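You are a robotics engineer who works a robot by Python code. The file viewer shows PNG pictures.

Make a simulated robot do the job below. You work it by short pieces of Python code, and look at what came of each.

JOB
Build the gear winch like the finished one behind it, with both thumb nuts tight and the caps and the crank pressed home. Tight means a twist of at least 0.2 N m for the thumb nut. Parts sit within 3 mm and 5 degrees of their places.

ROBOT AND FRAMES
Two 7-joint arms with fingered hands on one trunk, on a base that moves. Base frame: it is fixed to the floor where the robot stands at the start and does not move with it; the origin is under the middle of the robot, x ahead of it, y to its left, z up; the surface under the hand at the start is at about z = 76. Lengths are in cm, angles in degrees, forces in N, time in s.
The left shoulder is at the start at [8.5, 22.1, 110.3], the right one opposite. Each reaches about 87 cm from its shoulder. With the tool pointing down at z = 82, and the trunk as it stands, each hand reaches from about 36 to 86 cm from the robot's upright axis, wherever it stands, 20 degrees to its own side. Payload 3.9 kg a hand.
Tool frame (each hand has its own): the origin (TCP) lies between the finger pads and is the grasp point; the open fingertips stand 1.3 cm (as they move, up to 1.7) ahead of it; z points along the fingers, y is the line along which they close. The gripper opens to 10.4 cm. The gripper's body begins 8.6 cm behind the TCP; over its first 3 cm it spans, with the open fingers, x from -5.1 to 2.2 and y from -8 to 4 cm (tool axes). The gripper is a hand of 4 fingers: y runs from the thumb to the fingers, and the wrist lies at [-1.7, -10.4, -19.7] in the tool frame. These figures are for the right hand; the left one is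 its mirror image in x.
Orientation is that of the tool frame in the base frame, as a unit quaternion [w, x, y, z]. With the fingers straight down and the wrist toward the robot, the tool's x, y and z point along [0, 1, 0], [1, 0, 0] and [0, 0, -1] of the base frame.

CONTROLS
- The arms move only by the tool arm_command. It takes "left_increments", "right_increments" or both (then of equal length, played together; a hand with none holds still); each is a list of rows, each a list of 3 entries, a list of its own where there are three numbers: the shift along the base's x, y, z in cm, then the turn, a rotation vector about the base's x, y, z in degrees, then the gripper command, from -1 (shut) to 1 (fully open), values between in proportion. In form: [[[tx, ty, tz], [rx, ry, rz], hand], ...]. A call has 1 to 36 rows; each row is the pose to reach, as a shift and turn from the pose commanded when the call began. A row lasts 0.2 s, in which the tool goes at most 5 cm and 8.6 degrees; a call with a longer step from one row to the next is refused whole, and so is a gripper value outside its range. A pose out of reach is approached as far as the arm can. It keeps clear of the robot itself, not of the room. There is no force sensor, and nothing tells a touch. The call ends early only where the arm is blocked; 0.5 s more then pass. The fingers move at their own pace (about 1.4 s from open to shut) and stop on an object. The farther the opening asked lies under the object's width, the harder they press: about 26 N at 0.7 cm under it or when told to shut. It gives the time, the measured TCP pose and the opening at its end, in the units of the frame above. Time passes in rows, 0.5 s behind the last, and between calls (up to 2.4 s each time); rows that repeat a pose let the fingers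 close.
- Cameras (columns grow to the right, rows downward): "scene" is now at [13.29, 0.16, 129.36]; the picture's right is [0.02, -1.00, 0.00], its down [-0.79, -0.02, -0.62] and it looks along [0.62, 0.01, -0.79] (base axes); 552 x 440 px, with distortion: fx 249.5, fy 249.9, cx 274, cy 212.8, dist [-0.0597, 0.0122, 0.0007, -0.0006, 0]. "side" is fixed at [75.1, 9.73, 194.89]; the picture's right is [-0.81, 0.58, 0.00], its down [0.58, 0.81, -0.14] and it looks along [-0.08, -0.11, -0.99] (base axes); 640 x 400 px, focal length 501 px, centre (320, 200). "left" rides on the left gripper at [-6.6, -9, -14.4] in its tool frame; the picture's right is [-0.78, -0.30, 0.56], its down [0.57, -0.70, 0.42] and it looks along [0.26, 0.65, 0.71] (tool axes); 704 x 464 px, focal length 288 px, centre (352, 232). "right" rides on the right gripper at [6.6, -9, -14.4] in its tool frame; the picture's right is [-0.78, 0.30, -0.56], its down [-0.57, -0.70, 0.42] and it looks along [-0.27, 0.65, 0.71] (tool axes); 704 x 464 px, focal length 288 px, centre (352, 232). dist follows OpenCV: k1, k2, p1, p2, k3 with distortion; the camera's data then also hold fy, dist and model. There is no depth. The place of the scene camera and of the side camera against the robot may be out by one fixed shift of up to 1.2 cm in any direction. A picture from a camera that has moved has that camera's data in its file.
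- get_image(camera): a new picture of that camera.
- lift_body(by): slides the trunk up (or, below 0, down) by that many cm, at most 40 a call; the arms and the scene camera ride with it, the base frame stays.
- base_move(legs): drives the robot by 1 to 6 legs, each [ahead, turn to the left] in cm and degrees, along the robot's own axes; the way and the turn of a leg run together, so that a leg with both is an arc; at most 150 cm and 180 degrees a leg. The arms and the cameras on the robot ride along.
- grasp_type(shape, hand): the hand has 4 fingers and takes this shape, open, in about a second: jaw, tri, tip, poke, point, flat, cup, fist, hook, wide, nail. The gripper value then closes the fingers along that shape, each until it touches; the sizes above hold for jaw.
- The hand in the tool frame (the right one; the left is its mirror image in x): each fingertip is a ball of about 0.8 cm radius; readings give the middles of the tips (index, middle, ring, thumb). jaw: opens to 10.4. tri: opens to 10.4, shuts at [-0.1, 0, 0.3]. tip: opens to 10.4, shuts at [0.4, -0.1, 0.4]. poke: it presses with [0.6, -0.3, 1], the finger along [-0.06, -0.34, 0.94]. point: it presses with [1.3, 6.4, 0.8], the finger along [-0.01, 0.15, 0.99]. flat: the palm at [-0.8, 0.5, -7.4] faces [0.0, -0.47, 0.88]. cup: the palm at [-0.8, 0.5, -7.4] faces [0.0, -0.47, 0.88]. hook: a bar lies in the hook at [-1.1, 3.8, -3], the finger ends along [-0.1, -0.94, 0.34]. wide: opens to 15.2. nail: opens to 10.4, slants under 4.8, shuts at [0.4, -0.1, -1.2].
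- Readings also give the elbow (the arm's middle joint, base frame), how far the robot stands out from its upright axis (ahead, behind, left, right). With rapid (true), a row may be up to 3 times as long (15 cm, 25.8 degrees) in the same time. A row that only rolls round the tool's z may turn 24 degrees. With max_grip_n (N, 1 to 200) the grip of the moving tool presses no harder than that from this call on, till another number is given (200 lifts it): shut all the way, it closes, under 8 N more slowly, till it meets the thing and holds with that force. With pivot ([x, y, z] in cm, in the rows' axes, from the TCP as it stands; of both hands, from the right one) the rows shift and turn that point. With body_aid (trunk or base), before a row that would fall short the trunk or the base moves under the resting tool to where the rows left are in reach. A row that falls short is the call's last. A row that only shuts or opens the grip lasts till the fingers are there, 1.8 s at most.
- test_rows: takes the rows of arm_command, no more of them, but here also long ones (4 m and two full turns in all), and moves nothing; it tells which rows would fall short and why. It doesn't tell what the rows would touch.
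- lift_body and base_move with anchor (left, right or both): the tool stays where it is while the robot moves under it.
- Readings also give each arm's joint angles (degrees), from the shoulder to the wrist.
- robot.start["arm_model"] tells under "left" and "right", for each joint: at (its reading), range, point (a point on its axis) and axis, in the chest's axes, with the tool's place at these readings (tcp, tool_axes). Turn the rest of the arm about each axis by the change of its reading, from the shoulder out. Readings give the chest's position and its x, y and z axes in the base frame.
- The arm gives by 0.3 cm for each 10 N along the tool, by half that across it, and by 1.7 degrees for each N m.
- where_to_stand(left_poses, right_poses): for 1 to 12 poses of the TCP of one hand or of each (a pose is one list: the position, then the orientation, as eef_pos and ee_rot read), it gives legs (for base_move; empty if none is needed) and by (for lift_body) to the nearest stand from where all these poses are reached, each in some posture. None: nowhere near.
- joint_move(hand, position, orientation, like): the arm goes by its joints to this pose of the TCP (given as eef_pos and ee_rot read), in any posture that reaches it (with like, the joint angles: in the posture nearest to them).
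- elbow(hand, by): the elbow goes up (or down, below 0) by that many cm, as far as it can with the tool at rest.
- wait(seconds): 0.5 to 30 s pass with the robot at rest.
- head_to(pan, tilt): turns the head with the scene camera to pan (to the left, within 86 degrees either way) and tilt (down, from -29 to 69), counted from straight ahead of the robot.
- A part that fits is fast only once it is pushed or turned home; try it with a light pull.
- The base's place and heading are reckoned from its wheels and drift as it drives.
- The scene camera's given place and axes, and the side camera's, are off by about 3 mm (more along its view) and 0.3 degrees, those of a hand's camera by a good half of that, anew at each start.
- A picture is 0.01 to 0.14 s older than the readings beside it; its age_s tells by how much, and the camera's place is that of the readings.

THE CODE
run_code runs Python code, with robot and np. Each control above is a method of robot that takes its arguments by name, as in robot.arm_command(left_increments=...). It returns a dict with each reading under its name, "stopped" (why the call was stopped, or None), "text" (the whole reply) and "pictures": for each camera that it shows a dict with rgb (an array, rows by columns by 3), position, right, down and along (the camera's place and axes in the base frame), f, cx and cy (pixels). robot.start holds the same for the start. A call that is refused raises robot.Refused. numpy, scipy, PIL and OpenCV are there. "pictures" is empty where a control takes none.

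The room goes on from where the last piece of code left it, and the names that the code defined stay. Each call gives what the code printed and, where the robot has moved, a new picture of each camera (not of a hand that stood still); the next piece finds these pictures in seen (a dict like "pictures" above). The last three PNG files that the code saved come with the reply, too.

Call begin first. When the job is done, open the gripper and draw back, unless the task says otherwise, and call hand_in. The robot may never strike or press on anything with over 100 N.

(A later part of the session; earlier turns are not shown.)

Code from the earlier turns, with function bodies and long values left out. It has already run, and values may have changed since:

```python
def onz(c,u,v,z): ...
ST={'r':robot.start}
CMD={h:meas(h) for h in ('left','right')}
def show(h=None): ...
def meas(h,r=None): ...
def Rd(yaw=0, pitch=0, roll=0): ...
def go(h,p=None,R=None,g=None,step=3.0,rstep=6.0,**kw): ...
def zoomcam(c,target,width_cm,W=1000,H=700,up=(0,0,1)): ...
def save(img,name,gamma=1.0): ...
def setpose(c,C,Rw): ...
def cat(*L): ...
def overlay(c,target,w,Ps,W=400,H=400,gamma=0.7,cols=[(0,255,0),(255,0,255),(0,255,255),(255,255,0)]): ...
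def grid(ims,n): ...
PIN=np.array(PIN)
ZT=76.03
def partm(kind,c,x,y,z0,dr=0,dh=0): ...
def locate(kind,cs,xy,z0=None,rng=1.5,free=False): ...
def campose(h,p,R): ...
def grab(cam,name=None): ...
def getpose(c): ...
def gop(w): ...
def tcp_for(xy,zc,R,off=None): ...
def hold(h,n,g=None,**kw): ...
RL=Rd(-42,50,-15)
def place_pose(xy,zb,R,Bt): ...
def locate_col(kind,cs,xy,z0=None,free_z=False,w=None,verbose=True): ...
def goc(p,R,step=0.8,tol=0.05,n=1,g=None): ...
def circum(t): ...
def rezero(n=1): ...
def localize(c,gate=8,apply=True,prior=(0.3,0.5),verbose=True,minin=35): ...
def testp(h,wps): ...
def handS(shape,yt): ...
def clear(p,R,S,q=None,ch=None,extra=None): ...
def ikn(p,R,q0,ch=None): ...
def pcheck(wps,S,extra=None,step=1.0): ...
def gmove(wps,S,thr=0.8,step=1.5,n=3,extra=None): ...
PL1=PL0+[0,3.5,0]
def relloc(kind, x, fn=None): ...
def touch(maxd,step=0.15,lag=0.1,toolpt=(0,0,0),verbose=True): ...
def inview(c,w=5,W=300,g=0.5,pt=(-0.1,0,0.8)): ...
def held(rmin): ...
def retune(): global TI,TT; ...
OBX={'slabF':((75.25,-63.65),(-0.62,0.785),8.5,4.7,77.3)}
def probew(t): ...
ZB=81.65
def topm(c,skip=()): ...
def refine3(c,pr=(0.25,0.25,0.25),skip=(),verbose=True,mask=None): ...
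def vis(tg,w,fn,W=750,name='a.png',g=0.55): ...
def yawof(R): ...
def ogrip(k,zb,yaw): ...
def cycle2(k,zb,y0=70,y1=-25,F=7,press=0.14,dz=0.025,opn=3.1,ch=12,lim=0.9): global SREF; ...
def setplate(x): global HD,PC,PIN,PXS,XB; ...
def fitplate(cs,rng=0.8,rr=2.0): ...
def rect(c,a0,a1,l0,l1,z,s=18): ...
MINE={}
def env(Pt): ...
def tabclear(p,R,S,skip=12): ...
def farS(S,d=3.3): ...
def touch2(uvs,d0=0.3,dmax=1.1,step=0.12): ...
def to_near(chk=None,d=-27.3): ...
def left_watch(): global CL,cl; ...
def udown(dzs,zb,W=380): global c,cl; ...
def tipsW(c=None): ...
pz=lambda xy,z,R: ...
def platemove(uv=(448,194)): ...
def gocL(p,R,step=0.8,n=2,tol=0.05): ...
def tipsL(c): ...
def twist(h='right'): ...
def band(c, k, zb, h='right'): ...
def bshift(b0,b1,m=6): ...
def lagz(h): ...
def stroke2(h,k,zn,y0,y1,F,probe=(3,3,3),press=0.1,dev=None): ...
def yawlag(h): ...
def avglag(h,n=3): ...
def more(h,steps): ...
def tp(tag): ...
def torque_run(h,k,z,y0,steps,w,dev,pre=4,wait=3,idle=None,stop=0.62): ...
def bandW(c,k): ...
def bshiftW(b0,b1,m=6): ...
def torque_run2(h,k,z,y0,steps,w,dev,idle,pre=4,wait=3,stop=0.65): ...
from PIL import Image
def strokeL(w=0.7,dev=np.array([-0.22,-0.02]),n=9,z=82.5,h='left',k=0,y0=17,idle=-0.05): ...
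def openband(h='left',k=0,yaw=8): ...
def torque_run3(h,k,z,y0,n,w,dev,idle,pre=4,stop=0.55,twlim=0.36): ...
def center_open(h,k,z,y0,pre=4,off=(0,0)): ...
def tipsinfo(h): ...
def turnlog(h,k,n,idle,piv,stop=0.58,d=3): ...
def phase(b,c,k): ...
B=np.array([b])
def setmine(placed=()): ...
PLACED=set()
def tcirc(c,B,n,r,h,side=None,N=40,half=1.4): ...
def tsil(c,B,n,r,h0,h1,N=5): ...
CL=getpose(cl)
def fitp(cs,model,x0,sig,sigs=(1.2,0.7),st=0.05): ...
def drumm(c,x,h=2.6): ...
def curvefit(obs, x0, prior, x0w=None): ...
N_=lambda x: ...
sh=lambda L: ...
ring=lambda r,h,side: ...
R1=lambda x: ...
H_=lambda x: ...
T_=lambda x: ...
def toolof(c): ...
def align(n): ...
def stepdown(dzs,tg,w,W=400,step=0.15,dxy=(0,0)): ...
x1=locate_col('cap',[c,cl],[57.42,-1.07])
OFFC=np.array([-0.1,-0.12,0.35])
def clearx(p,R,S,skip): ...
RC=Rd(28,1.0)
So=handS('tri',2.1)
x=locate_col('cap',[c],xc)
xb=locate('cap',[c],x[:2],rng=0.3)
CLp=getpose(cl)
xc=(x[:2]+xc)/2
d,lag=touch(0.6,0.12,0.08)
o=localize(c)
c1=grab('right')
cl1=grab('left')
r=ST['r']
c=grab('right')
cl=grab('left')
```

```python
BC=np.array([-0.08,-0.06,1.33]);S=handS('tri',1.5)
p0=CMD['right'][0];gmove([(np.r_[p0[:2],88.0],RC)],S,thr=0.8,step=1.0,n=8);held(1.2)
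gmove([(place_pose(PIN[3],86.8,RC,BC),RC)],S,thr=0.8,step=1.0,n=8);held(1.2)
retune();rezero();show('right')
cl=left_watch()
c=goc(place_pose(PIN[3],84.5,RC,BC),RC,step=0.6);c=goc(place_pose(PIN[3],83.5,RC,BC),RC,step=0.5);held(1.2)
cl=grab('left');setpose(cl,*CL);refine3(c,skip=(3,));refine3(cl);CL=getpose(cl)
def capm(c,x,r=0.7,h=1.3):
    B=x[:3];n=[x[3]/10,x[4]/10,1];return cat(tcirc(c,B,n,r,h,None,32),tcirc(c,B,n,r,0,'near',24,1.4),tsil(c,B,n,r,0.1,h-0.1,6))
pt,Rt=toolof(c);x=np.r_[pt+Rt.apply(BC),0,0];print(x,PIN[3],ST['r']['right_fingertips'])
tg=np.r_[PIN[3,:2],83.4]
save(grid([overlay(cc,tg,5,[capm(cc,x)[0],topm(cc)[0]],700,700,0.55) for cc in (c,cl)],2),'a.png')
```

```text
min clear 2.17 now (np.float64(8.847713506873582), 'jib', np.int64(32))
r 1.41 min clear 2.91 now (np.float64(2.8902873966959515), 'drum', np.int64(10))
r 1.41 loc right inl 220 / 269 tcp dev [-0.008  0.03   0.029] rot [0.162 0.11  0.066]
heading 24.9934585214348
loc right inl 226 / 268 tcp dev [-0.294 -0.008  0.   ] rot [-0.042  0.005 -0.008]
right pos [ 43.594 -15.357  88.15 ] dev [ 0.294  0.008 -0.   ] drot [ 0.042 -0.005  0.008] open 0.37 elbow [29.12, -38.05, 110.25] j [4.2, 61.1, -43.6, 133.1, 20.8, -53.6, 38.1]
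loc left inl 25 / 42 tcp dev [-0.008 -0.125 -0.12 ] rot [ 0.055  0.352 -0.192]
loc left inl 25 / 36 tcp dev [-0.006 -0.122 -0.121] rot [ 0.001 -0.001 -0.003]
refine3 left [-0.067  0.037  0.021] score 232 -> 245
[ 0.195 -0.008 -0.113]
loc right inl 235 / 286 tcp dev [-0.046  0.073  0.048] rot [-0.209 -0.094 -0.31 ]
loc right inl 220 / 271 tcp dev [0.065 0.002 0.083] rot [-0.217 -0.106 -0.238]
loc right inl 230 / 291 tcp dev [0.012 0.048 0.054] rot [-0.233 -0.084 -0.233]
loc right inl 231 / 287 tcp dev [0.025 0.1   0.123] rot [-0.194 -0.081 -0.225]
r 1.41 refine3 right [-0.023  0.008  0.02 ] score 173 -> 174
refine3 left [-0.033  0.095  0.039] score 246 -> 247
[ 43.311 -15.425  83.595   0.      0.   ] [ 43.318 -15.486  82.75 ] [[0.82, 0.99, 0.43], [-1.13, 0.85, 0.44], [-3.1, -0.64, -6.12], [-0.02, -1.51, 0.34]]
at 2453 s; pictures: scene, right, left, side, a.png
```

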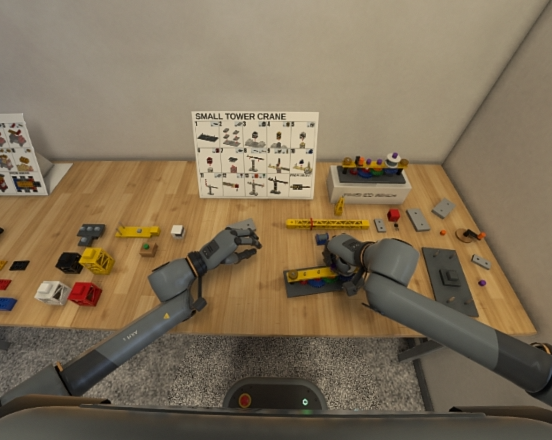

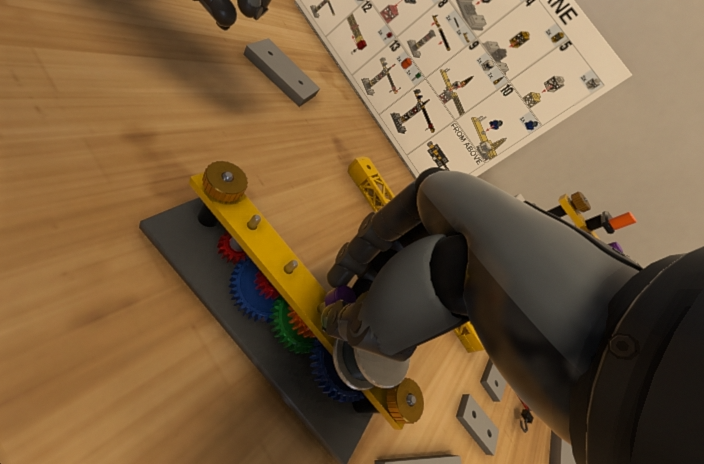

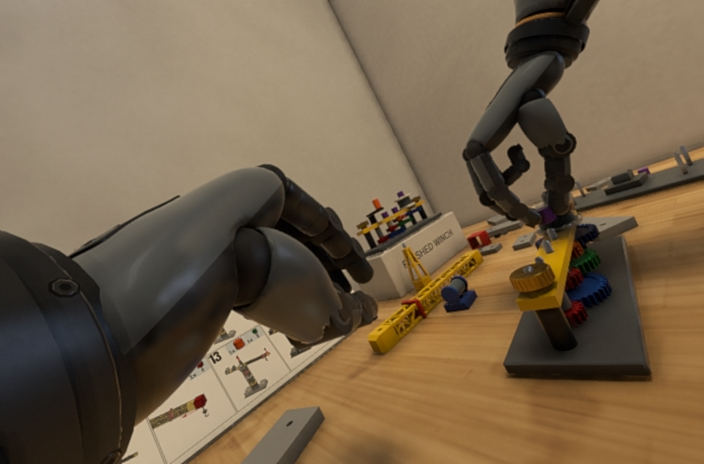

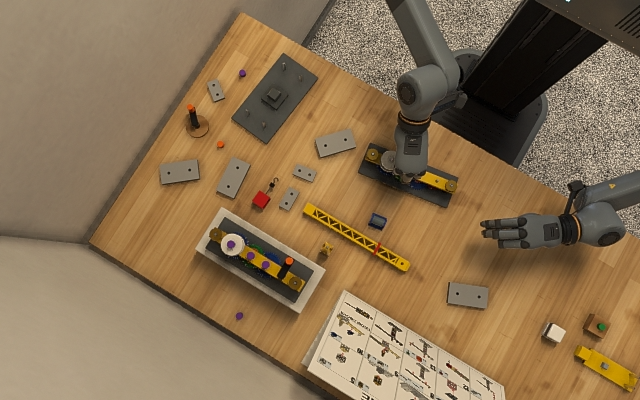

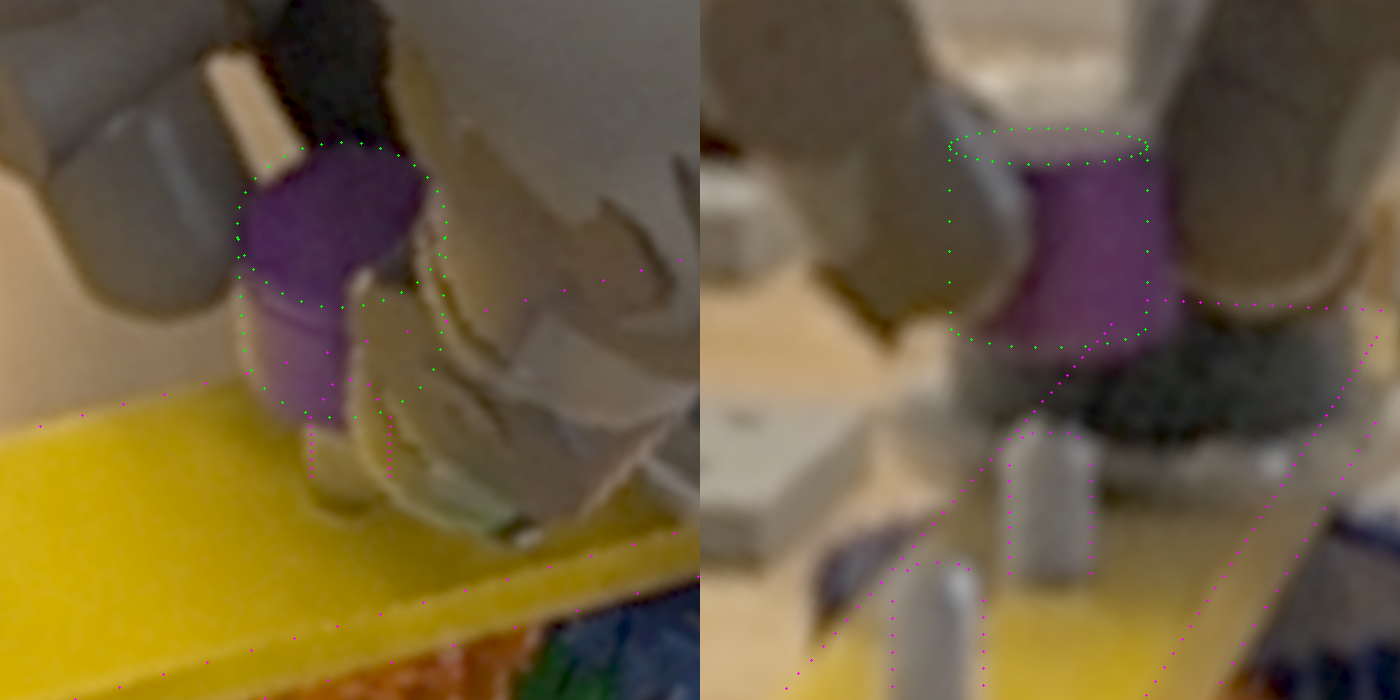

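```python
def capfit(c,cl,tg,w,W,H,R_,L_,x0,r=0.7,h=1.3,tiltp=0.6):
    # R_,L_: dicts with keys tf,tn,bn,sl,sr -> lists of (u,v); L_ has u offset by W
    obs=[]
    for cc,D,off in((c,R_,0),(cl,L_,W)):
        z=zoomcam(cc,tg,w,W,H)
        for k,uv in D.items():
            uv=[(u-off,v) for u,v in uv]
            fn={'tf':lambda z,x:tcirc(z,x[:3],N_(x),r,h,'far',120,1.9)[0],'tn':lambda z,x:tcirc(z,x[:3],N_(x),r,h,'near',120,1.9)[0],'bn':lambda z,x:tcirc(z,x[:3],N_(x),r,0,'near',120,1.9)[0],
                'sr':lambda z,x:tsil(z,x[:3],N_(x),r,-0.5,h+0.5)[0][:5],'sl':lambda z,x:tsil(z,x[:3],N_(x),r,-0.5,h+0.5)[0][5:]}[k]
            obs.append((z,fn,uv))
    x=curvefit(obs,x0,np.array([1,1,1,tiltp,tiltp]));print(x,'tilt',np.degrees(x[3:5]/10));return x
x=capfit(c,cl,tg,5,700,700,dict(tf=[(255,185),(300,155),(360,143),(410,165)],sl=[(238,260),(245,350)],bn=[(275,415),(310,430),(340,430)],tn=[(270,305),(320,325)]),
   dict(sr=[(1168,170),(1178,300)],bn=[(990,345),(1060,365),(1130,360)],sl=[(975,335)],tf=[(1060,160),(1140,150)]),x)
save(grid([overlay(cc,tg,5,[capm(cc,x)[0],topm(cc)[0]],700,700,0.55) for cc in (c,cl)],2),'a.png')
```

```text
res [ 0.06  0.08  0.13  0.09 -0.01 -0.    0.01 -0.   -0.04  0.01  0.    0.05  0.13 -0.05  0.04  0.05  0.09 -0.15 -0.03]
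[ 43.215 -15.428  83.521  -0.042   0.068] tilt [-0.238  0.389]
at 2453 s; pictures: a.png
```

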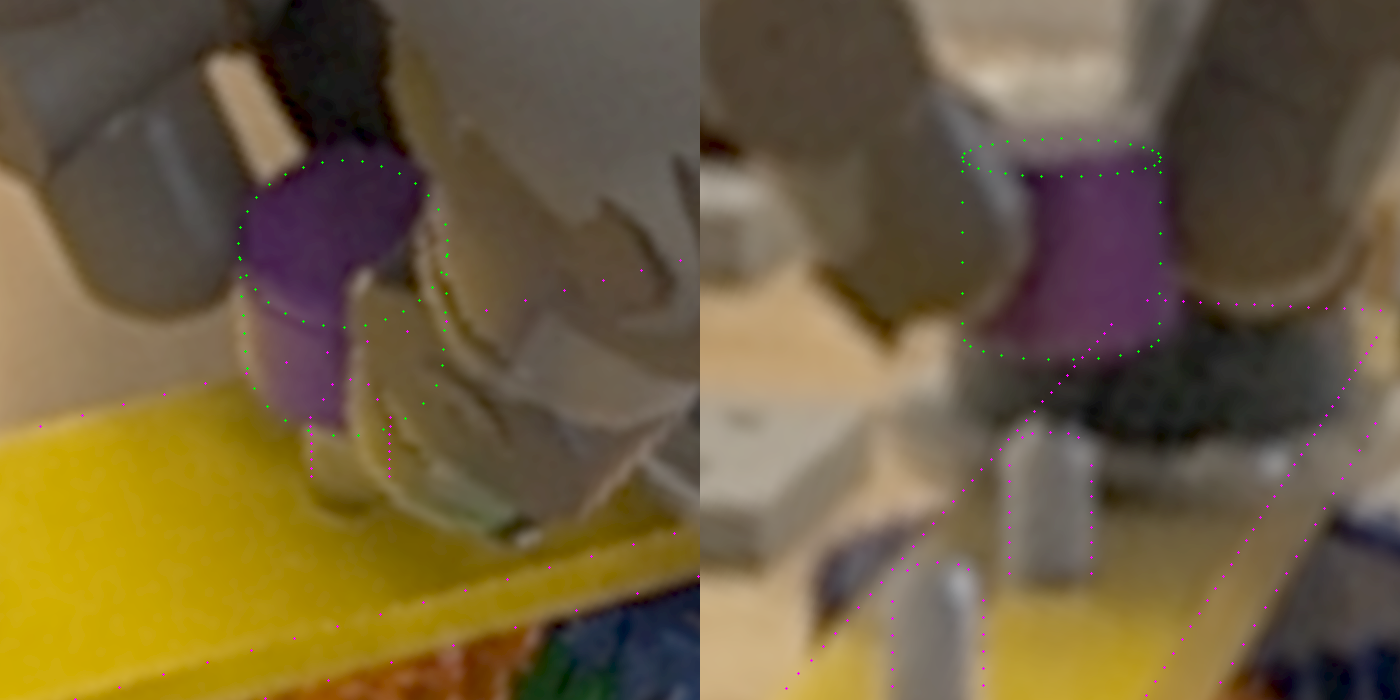

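```python
def lat2(c,cl,tg,dr,dl):
    A=[]
    for cc in(c,cl):
        d=tg[:2]-cc['position'][:2];d/=np.linalg.norm(d);A.append([d[1],-d[0]])
    return np.linalg.solve(A,[dr,dl])
e=lat2(c,cl,tg,0.0,0.17);print(e)
go('right',CMD['right'][0]+np.r_[-e,-0.5],step=0.2)
def lookc(k,z,w=5,W=700,fn=None):
    global c,cl,tg
    c=grab('right');o=localize(c,verbose=False);cl=grab('left');setpose(cl,*CL);refine3(c,skip=(k,),verbose=False);tg=np.r_[PIN[k,:2],z]
    print('dev',(toolof(c)[0]-CMD['right'][0]).round(2),'tcp',toolof(c)[0].round(2),ST['r']['right_opening'],np.array(ST['r']['right_fingertips'])[[0,1,3]].tolist())
    save(grid([overlay(cc,tg,w,fn(cc) if fn else [capm(cc,np.r_[PIN[k,:2],z,0,0],0.74)[0],topm(cc)[0]],W,W,0.55) for cc in (c,cl)],2),'a.png')
lookc(3,83.0)
```

```text
[-0.193  0.032]
dev [-0.    0.04  0.21] tcp [ 43.49 -15.43  84.49] 0.37 [[0.82, 0.99, 0.43], [-1.13, 0.85, 0.44], [-0.02, -1.51, 0.34]]
at 2454 s; pictures: scene, right, side, a.png
```

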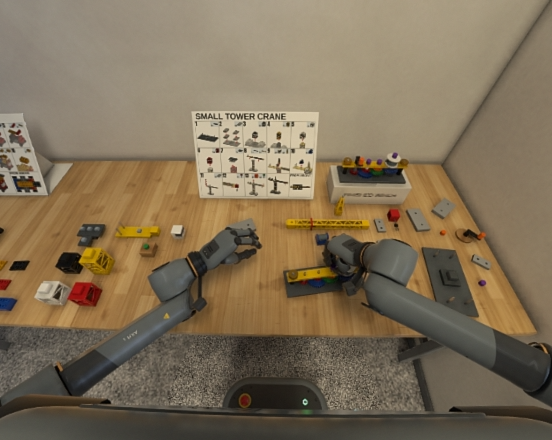

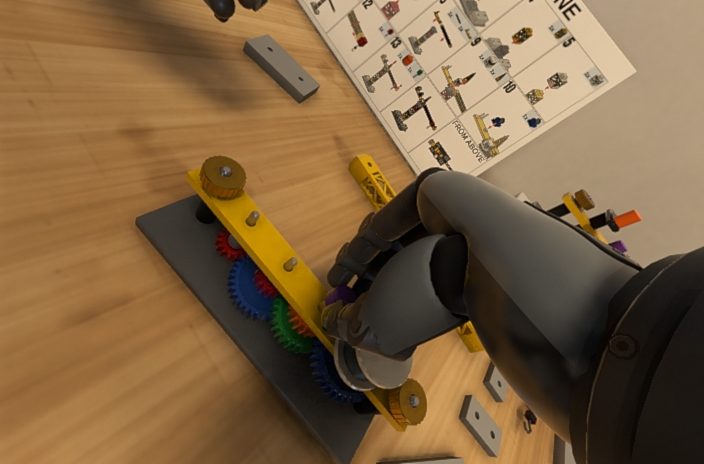

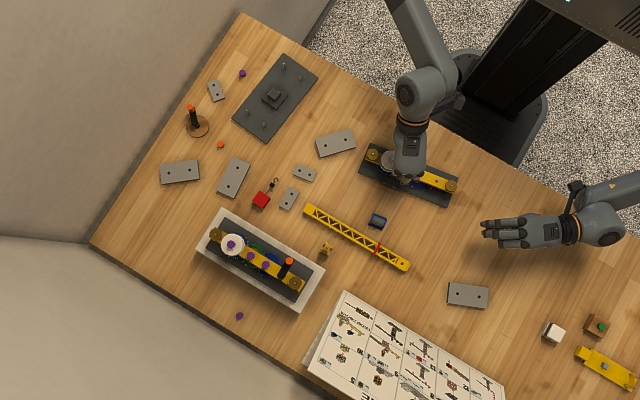

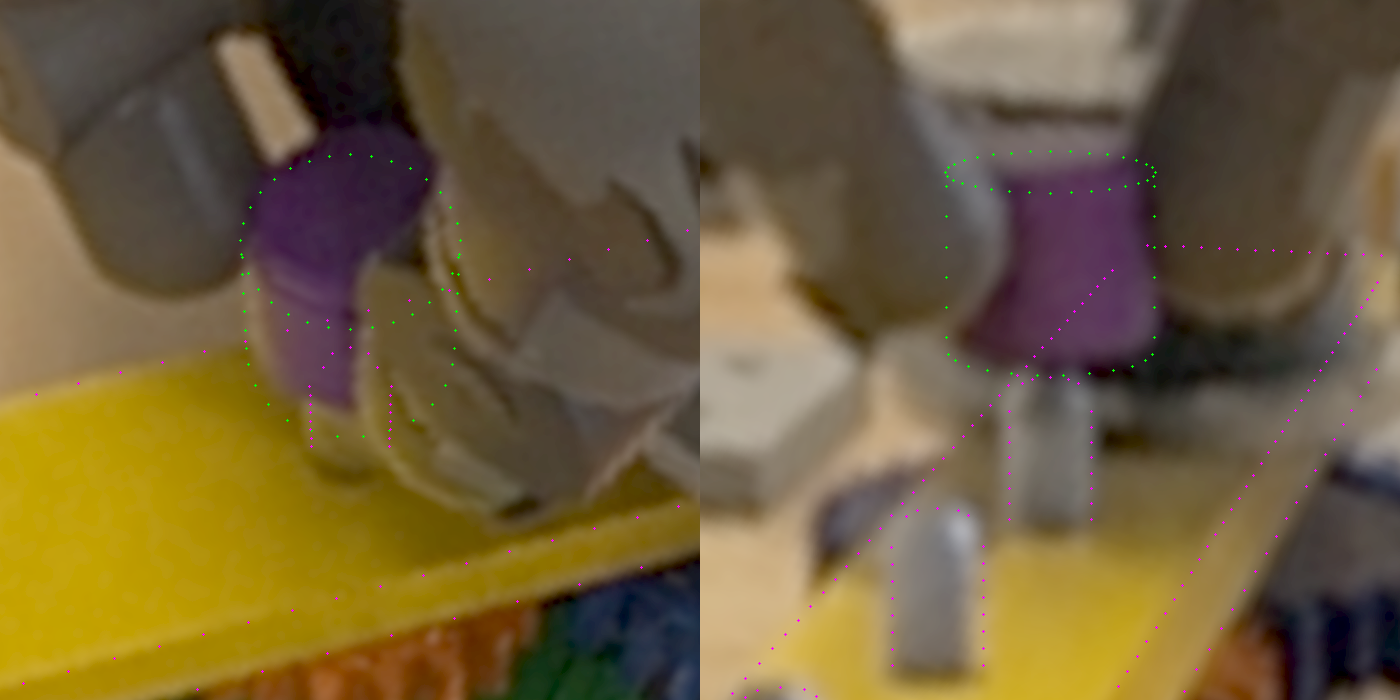

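```python
go('right',CMD['right'][0]+[0.01,0.07,0],step=0.2)
c,cl=stepdown([0.35,0.6,0.85],np.r_[PIN[3,:2],82.8],4.5,step=0.13)
```

```text
0.35 dev [0.12 0.01 0.14] 0.38 [[0.82, 0.99, 0.43], [-1.13, 0.85, 0.44], [-0.02, -1.51, 0.34]]
0.6 dev [0.11 0.01 0.25] 0.42 [[0.82, 0.99, 0.43], [-1.13, 0.85, 0.44], [0.08, -1.33, 0.27]]
0.85 dev [-0.03 -0.01  0.01] 0.42 [[0.67, 0.72, 0.33], [-1.13, 0.85, 0.44], [0.08, -1.33, 0.27]]
at 2457 s; pictures: scene, right, side, a.png
```

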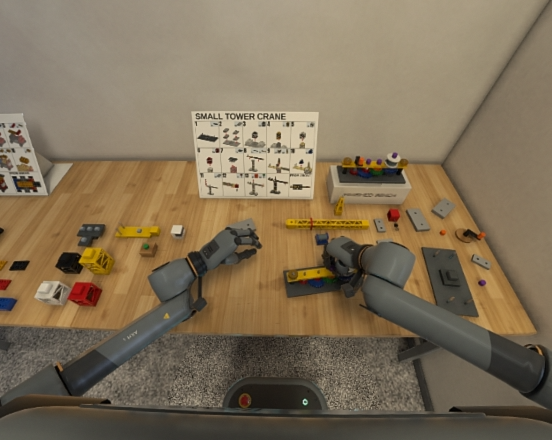

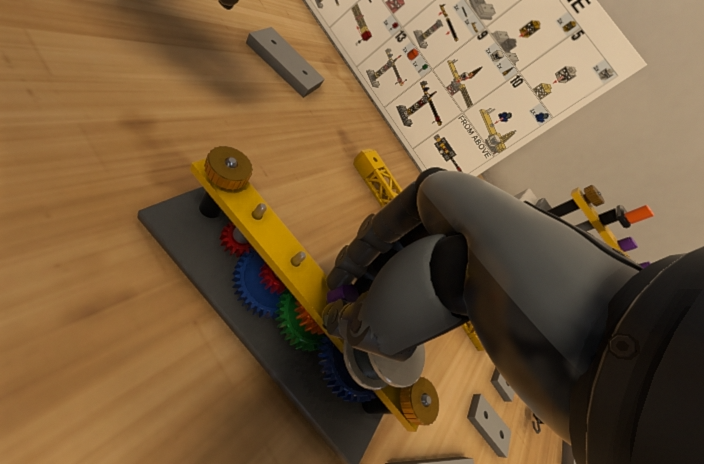

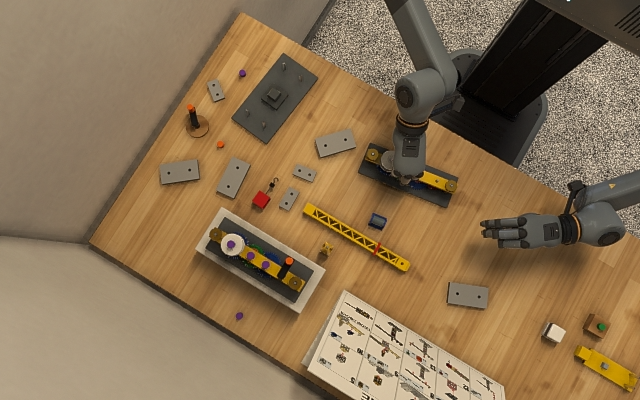

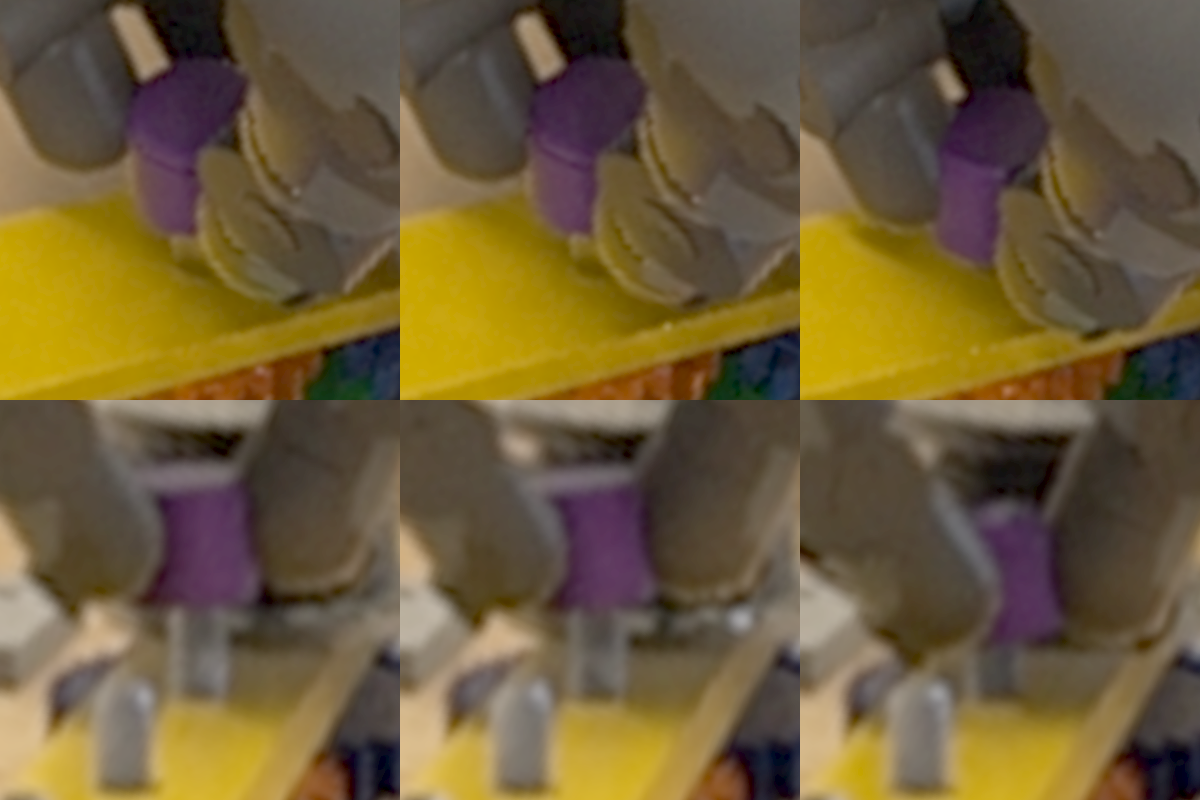

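```python
c,cl=stepdown([0.0,0.3,0.6],np.r_[PIN[3,:2],82.5],4.5,step=0.15)
```

```text
0.0 dev [-0.02  0.03  0.01] 0.34 [[0.67, 0.72, 0.33], [-1.13, 0.72, 0.41], [0.08, -1.33, 0.27]]
0.3 dev [-0.03  0.03  0.05] 0.32 [[0.67, 0.72, 0.33], [-1.13, 0.72, 0.41], [0.0, -1.54, 0.34]]
0.6 dev [-0.07  0.06  0.05] 0.33 [[0.67, 0.72, 0.33], [-1.13, 0.72, 0.41], [0.04, -1.36, 0.3]]
at 2459 s; pictures: scene, right, side, a.png
```

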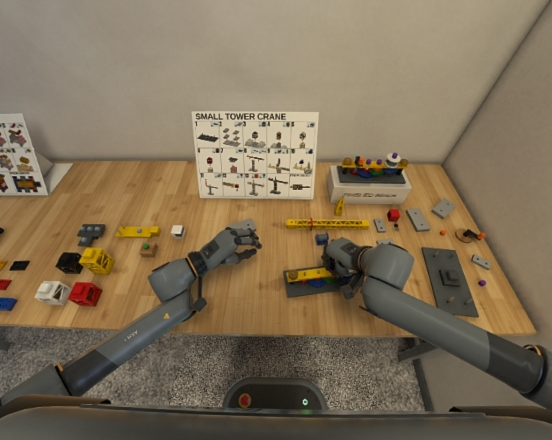

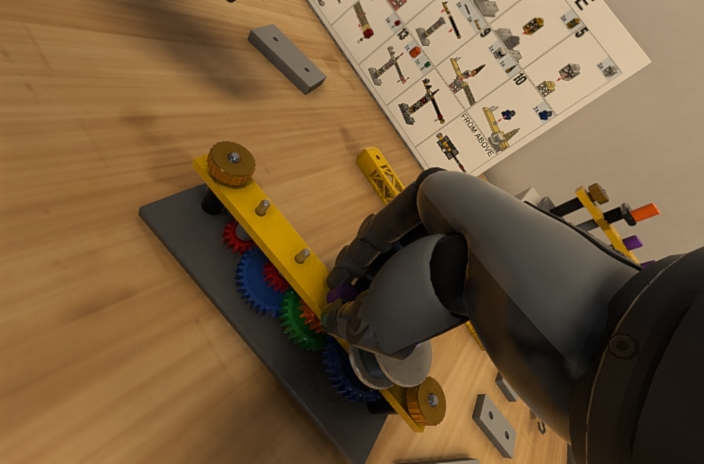

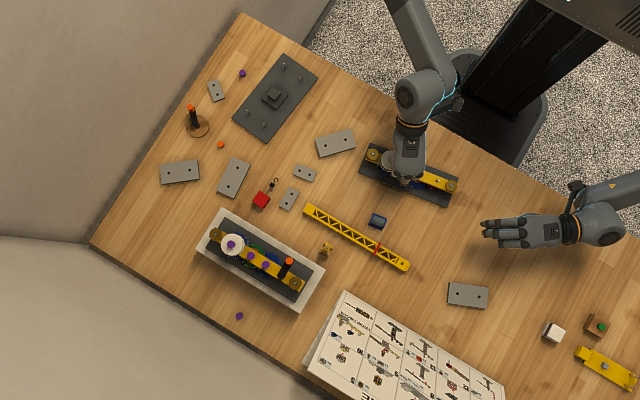

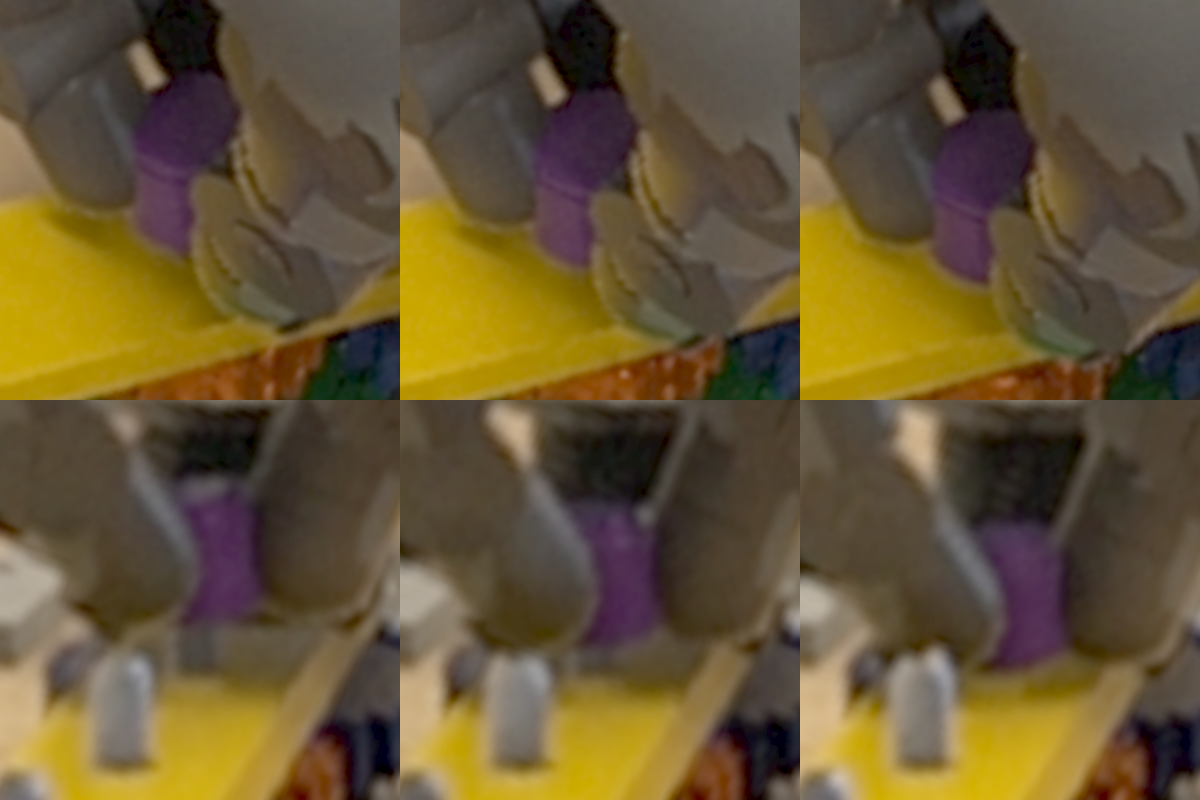

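```python
c,cl=stepdown([0.2,0.4],np.r_[PIN[3,:2],82.5],4.5,step=0.1)
im1=np.array(Image.open('a.png'))
hold('right',1,gop(2.4));hold('right',2);go('right',CMD['right'][0]+[0,0,1.2],step=0.4);go('right',CMD['right'][0]+[0,0,3.5],step=1.0)
FREE={1,2}
lookc(3,ZB,6,600);save(im1,'b.png')
```

```text
0.2 dev [-0.03  0.08  0.23] 0.41 [[0.67, 0.72, 0.33], [-1.1, 0.61, 0.39], [-0.03, -1.47, 0.27]]
0.4 dev [0.   0.09 0.4 ] 0.41 [[0.68, 0.63, 0.29], [-1.1, 0.66, 0.36], [-0.03, -1.51, 0.25]]
dev [ 0.03 -0.04  0.09] tcp [ 43.54 -15.44  87.22] 2.38 [[0.93, 2.03, 0.45], [-1.09, 1.99, 0.33], [0.04, -2.02, 0.33]]
at 2465 s; pictures: scene, right, side, a.png, b.png
```

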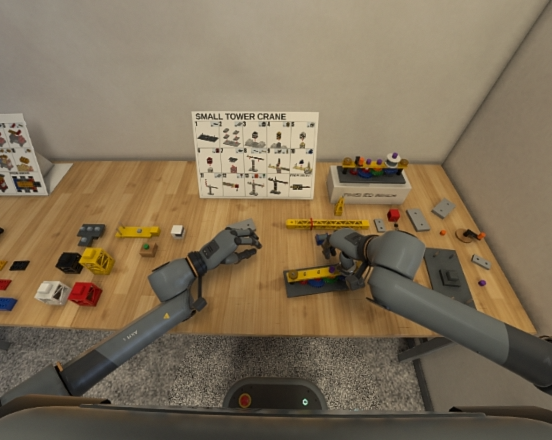

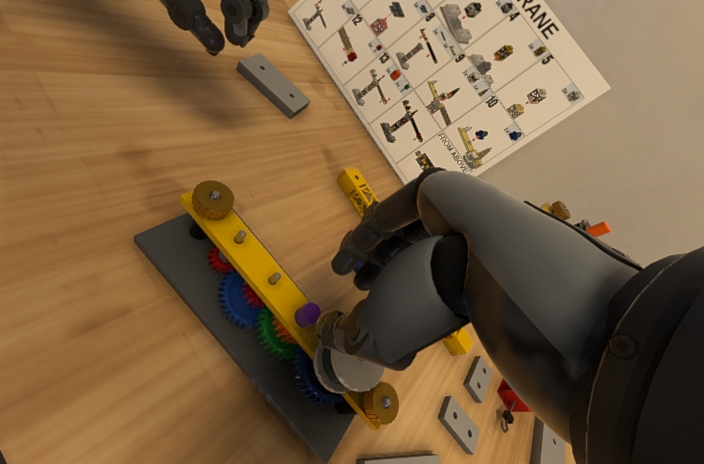

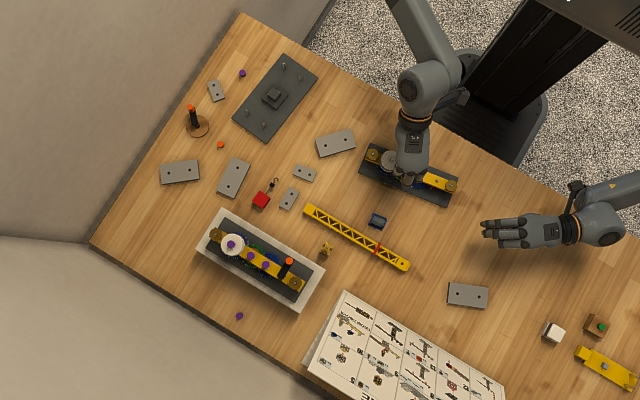

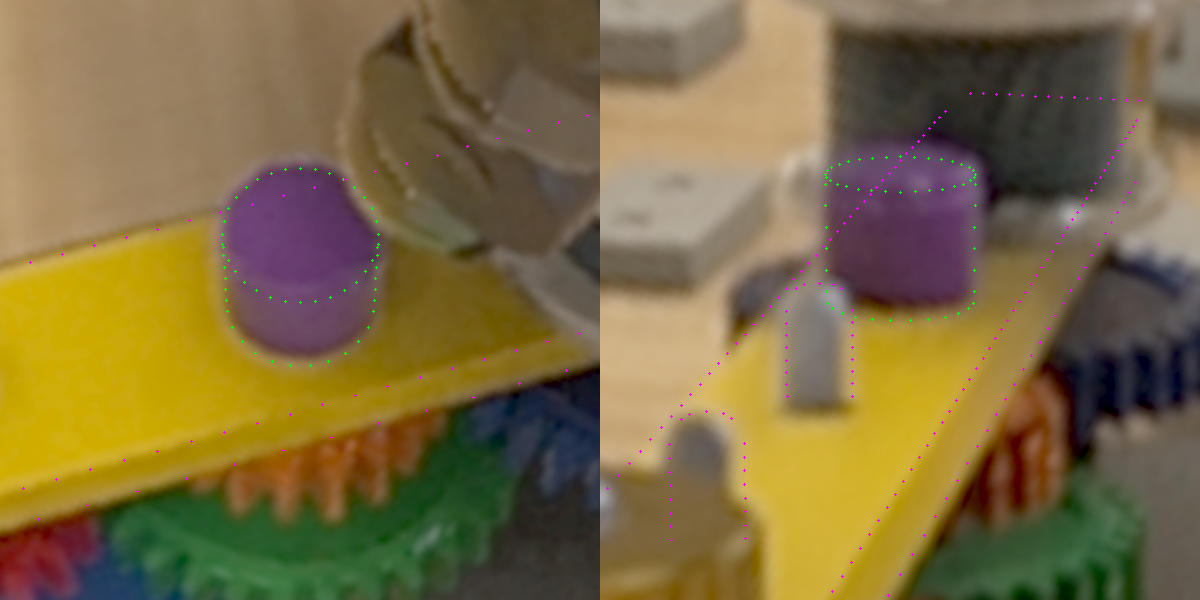

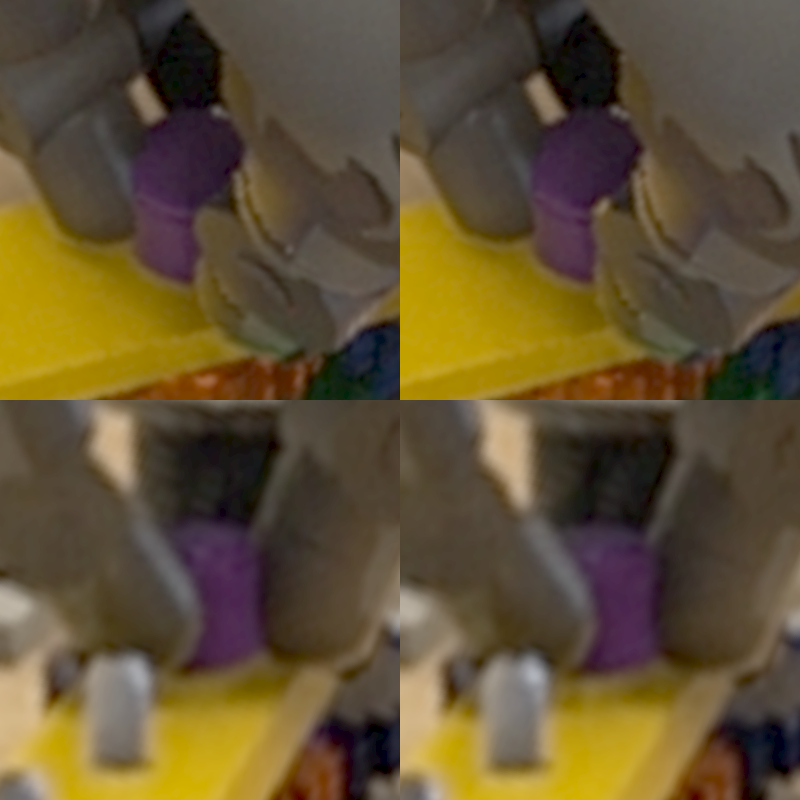

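```python
PLACED.add('cap3');setmine();MINE['drum']=(PIN[4,:2].copy(),2.2,81.6,84.55)
x2=np.array([41.45,-61.43]);So=handS('tri',2.1);q0=np.array(ST['r']['right_joint angles'])
for yaw in (-50,-40,-30,-20,-10,0,10,20,28):
    R=Rd(yaw,1);p=tcp_for(x2,ZT+1.0,R,OFFC);q,e=ikn(p,R,[20,40,-20,90,40,-60,30]);print(yaw,clearx(p,R,So,('table',)),clear(p,R,So,q),round(e,2),q.round(),testp('right',[(p+[0,0,12],R),(p,R)]))
```

```text
-50 (1.77, 'cbase', 9) (np.float64(1.7714608939770096), 'cbase', np.int64(9)) 0.0 [-15.  37.   7.  88.  10. -51.  51.] every row is in reach
-40 (2.08, 'cbase', 9) (np.float64(2.0780895582911505), 'cbase', np.int64(9)) 0.0 [-16.  40.   7.  88.  18. -45.  40.] every row is in reach
-30 (2.43, 'cbase', 9) (np.float64(2.43090392436781), 'cbase', np.int64(9)) 0.0 [-18.  45.   5.  88.  29. -40.  28.] every row is in reach
-20 (2.82, 'cbase', 9) (np.float64(2.819189521529329), 'cbase', np.int64(9)) 0.0 [-19.  51.   3.  87.  43. -35.  15.] every row is in reach
-10 (2.67, 'cbase', 21) (np.float64(2.670052583333589), 'cbase', np.int64(21)) 0.0 [-18.  54.   3.  85.  59. -35.  -4.] every row is in reach
0 (2.21, 'cbase', 19) (np.float64(2.2055790758896614), 'cbase', np.int64(19)) 0.0 [-15.  49.  10.  82.  69. -43. -27.] every row is in reach
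10 (1.72, 'cbase', 19) (np.float64(1.7210776942377457), 'cbase', np.int64(19)) 0.0 [-11.  46.  16.  77.  74. -52. -45.] every row is in reach
20 (1.3, 'cbase', 19) (np.float64(1.2954740608464714), 'cbase', np.int64(19)) 0.0 [ -6.  46.  18.  71.  78. -61. -59.] every row is in reach
28 (0.68, 'rwall', 63) (np.float64(0.6796595737062576), 'rwall', np.int64(63)) 0.01 [ -2.  46.  19.  65.  80. -67. -69.] every row is in reach
at 2465 s; pictures: scene, side
```

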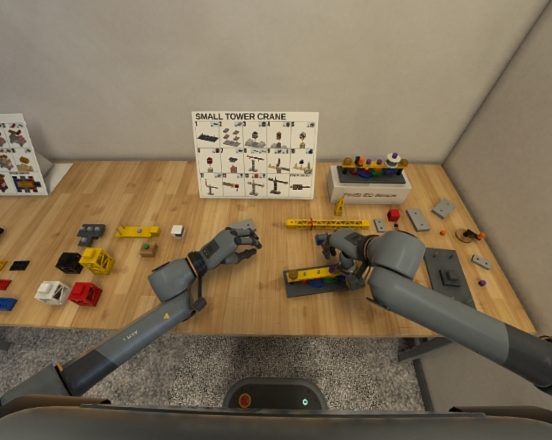

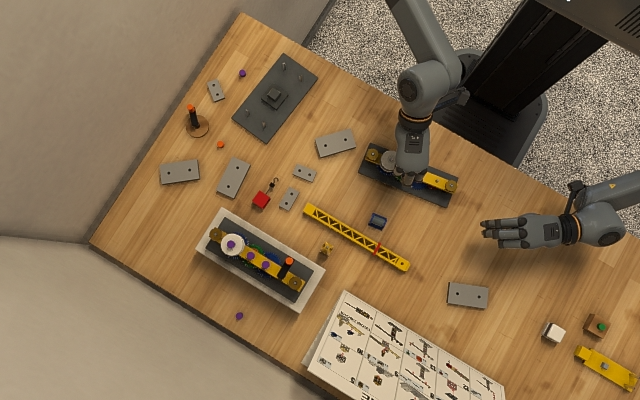

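```python
cs=grab('side');q=[onz(cs,u,v,77.0) for u,v in ((207,85),(217,80),(225,96),(214,101))];print(np.round(q,1));print(onz(cs,242,73,77.0),onz(cs,197,126,77.0),onz(cs,220,145,77))
print(list(env(np.zeros((1,3))).keys()))
q=np.array(q)[:,:2];ctr=q.mean(0);MINE['slabE']=(ctr,3.0,76,77.2);MINE['stand']=(np.array([58.5,-64.3]),3.2,76,77.3);MINE['crankT']=(np.array([57.5,-65.3]),2.8,76,82.5);MINE['ocap']=(onz(cs,220,145,77)[:2],0.9,76,77.3)
MINE0={k:MINE[k] for k in('slabE','stand','crankT','ocap')}
_setmine=setmine
def setmine():
    _setmine();MINE.update(MINE0)
    if 'drum' in PLACED: MINE['drum']=(PIN[4,:2].copy(),2.2,81.6,84.55)
setmine()
RC2=Rd(-5,1.0);wps=[(np.r_[44,-18,92.],RC),(np.r_[45,-40,91.],Rd(5,1)),(tcp_for(x2,ZT+11,RC2,OFFC),RC2),(tcp_for(x2,ZT+4.5,RC2,OFFC),RC2)]
pcheck(wps,So);gmove(wps,So,thr=1.2,step=2.5,n=6)
retune();c=rezero();show('right');x=locate_col('cap',[c],x2);print(x)
save(overlay(c,np.r_[x[:2],ZT+1],10,[partm('cap',c,*x[:2],ZT)[0]],600,600,0.55),'a.png')
```

```text
[[ 46.6 -69.2  77. ]
 [ 44.3 -67.8  77. ]
 [ 46.9 -63.9  77. ]
 [ 49.3 -65.6  77. ]]
[ 39.753 -63.335  77.   ] [ 56.695 -65.952  77.   ] [ 57.997 -58.656  77.   ]
['wall', 'rwall', 'sheet', 'box', 'fplate', 'gears', 'bar', 'drum', 'crank', 'tower', 'mycrank', 'jib', 'slabF', 'slabA', 'slabB', 'slabC', 'cbase', 'bluew', 'trolley', 'slabD', 'plate', 'mybar', 'mygears', 'cpins', 'pin0', 'pin1', 'pin2', 'pin3', 'pin4', 'pin5', 'nut0', 'nut5', 'cap3']
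pcheck (2.54, 'drum', 10, 71, array([ 43.6, -15.8,  87.9])) ikerr 0.00 [-18.  85. -22.  90.  80. -13.   5.]
min clear 3.10 now (np.float64(2.9816155542410705), 'slabE', np.int64(32))
loc skipped 0
loc skipped 0
right pos [ 41.923 -61.282  80.84 ] dev [0. 0. 0.] drot [0. 0. 0.] open 2.38 elbow [27.29, -43.88, 122.83] j [-12.4, 88.7, -31.4, 90.4, 79.7, -8.7, 9.7]
col fit [ 41.774 -61.635  -0.038   0.   ] inl 0.81
[ 41.774 -61.635  -0.038   0.   ]
at 2471 s; pictures: scene, right, side, a.png
```

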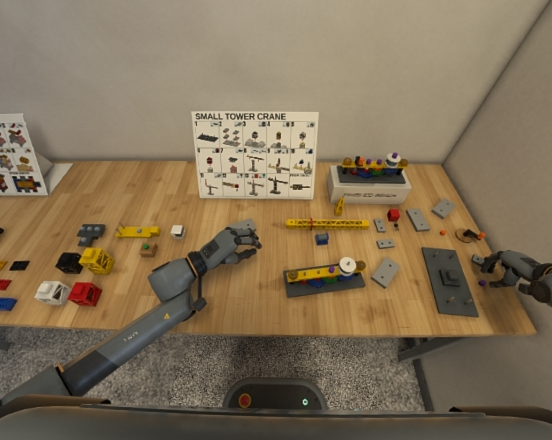

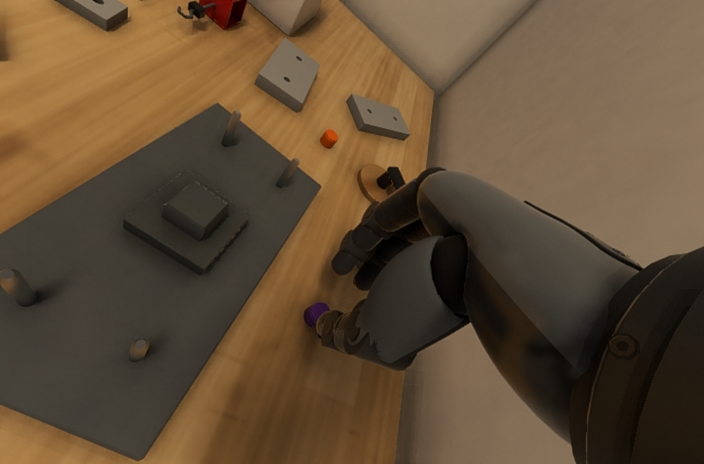

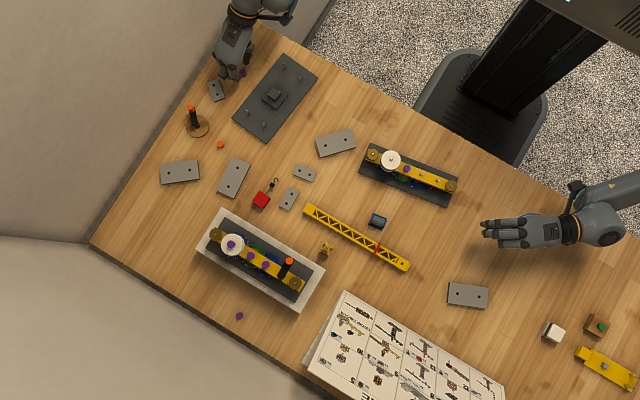

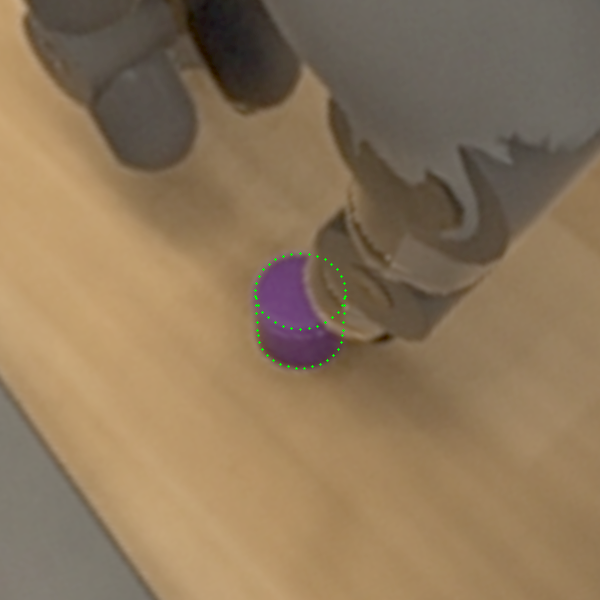

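```python
MINE['slabE']=MINE0['slabE']=(np.array([48.5,-64.7]),3.0,76,77.2);MINE['ocap']=MINE0['ocap']=(np.array([59.7,-56.8]),0.9,76,77.3)
xc=x[:2].copy()
gmove([(tcp_for(xc,ZT+2.6,RC2,OFFC),RC2)],So,thr=1.0,step=0.8)
c,xc,dz=relloc('cap',xc);print(xc,dz,np.degrees((meas('right')[1]*RC2.inv()).as_rotvec()))
gmove([(tcp_for(xc,ZT+1.5,RC2,OFFC),RC2)],So,thr=1.0,step=0.6)
c,xc2,dz=relloc('cap',xc);print(xc2,dz)
d,lag=touch(0.9,0.12,0.1);print(d,lag,CMD['right'][0]+RC2.apply(OFFC)-[0,0,ZT],meas('right')[0]-CMD['right'][0])
c=grab('right');im=inview(c,6,500,0.5,(-0.1,-0.1,0.6))
pt=CMD['right'][0]+[0,0,lag or 0];setpose(c,*campose('right',pt,RC2));B=pt+RC2.apply([-0.08,-0.1,1.40])
save(overlay(c,B+[0,0,0.7],6,[capm(c,np.r_[B,0,0],0.72)[0]],500,500,0.55),'a.png')
```

```text
min clear 1.58 now (np.float64(1.5222779878323367), 'slabE', np.int64(30))
col fit [ 41.797 -61.592  -0.061   0.   ] inl 0.89
[ 41.797 -61.592] -0.11204098207718971 [ 0.095  0.072 -0.455]
GUARD (np.float64(0.7004574622599474), 'slabE', np.int64(30)) [ 41.919 -61.503  77.882]
Traceback (most recent call last):
  File "code359", line 5, in <module>
    gmove([(tcp_for(xc,ZT+1.5,RC2,OFFC),RC2)],So,thr=1.0,step=0.6)
    ~~~~~^^^^^^^^^^^^^^^^^^^^^^^^^^^^^^^^^^^^^^^^^^^^^^^^^^^^^^^^^
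  File "code135", line 18, in gmove
    if o[0]<thr: print('GUARD',o,rows[k][0]);raise RuntimeError('guard')
                                             ^^^^^^^^^^^^^^^^^^^^^^^^^^^
RuntimeError: guard
at 2472 s; pictures: scene, right, side
```

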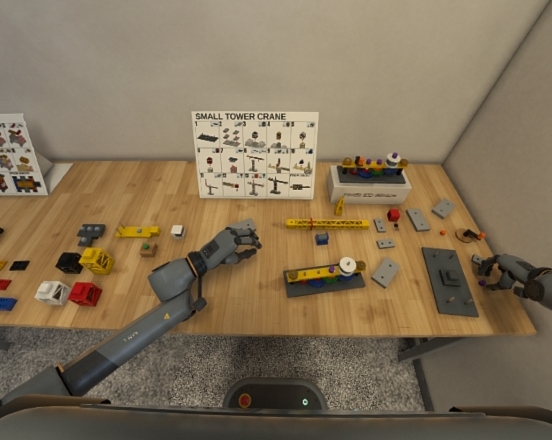

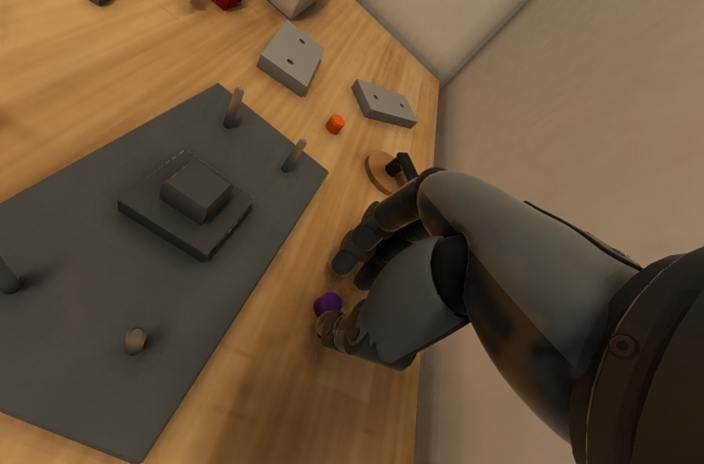

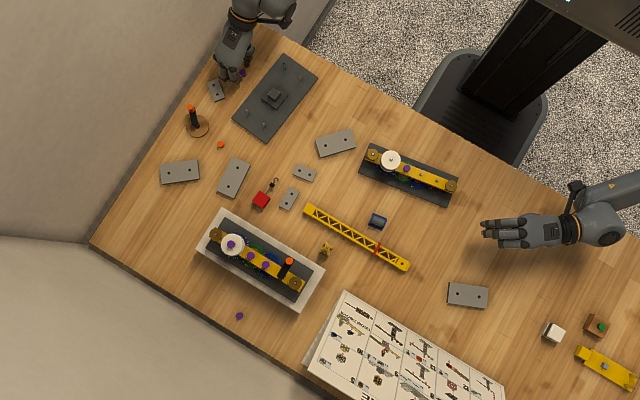

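```python
MINE.pop('slabE');MINE0.pop('slabE');u=np.array([2.6,3.9]);u/=np.linalg.norm(u)
OBX['slabE']=(tuple(xc+[4.55,-4.5]),tuple(u),4.8,-2.9,77.2)
print({k:v.round(2) for k,v in env(np.array([[xc[0]+7,xc[1]-3.3,77.0],[xc[0]+3,xc[1]-1.4,77]])).items() if k=='slabE'})
gmove([(tcp_for(xc,ZT+1.5,RC2,OFFC),RC2)],So,thr=1.0,step=0.6)
c,xc2,dz=relloc('cap',xc);print(xc2,dz)
d,lag=touch(0.9,0.12,0.1);print(d,lag,CMD['right'][0]+RC2.apply(OFFC)-[0,0,ZT],meas('right')[0]-CMD['right'][0])
c=grab('right')
pt=CMD['right'][0]+[0,0,lag or 0];setpose(c,*campose('right',pt,RC2));B=pt+RC2.apply([-0.08,-0.1,1.40])
save(overlay(c,B+[0,0,0.7],6,[capm(c,np.r_[B,0,0],0.72)[0]],500,500,0.55),'a.png')
```

```text
{'slabE': array([-0.2 ,  3.01])}
min clear 2.38 now (np.float64(2.1376313208148905), 'slabE', np.int64(30))
col fit [ 41.678 -61.572  -0.051   0.   ] inl 0.88
[ 41.678 -61.572] -0.032040982077205626
cmd 0.12 lag -0.024 [-0.091 -0.031] [0.    0.006 0.038] 64 [0. 0. 0.]
cmd 0.24 lag -0.035 [-0.104 -0.048] [-0.001  0.005  0.062] 59 [0. 0. 0.]
cmd 0.36 lag -0.022 [0.018 0.06 ] [ 0.001  0.034 -0.002] 58 [0. 0. 0.]
cmd 0.48 lag -0.011 [-0.049 -0.034] [-0.003  0.005  0.057] 58 [0. 0. 0.]
cmd 0.60 lag 0.048 [-0.005 -0.018] [0.    0.    0.032] 62 [0. 0. 0.]
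cmd 0.72 lag 0.136 [-0.055 -0.019] [-0.001  0.016  0.038] 54 [0. 0. 0.]
0.72 0.13601963626133562 [ 41.797 -61.592   0.78 ] [-0.049 -0.107  0.238]
at 2476 s; pictures: scene, right, side, a.png
```

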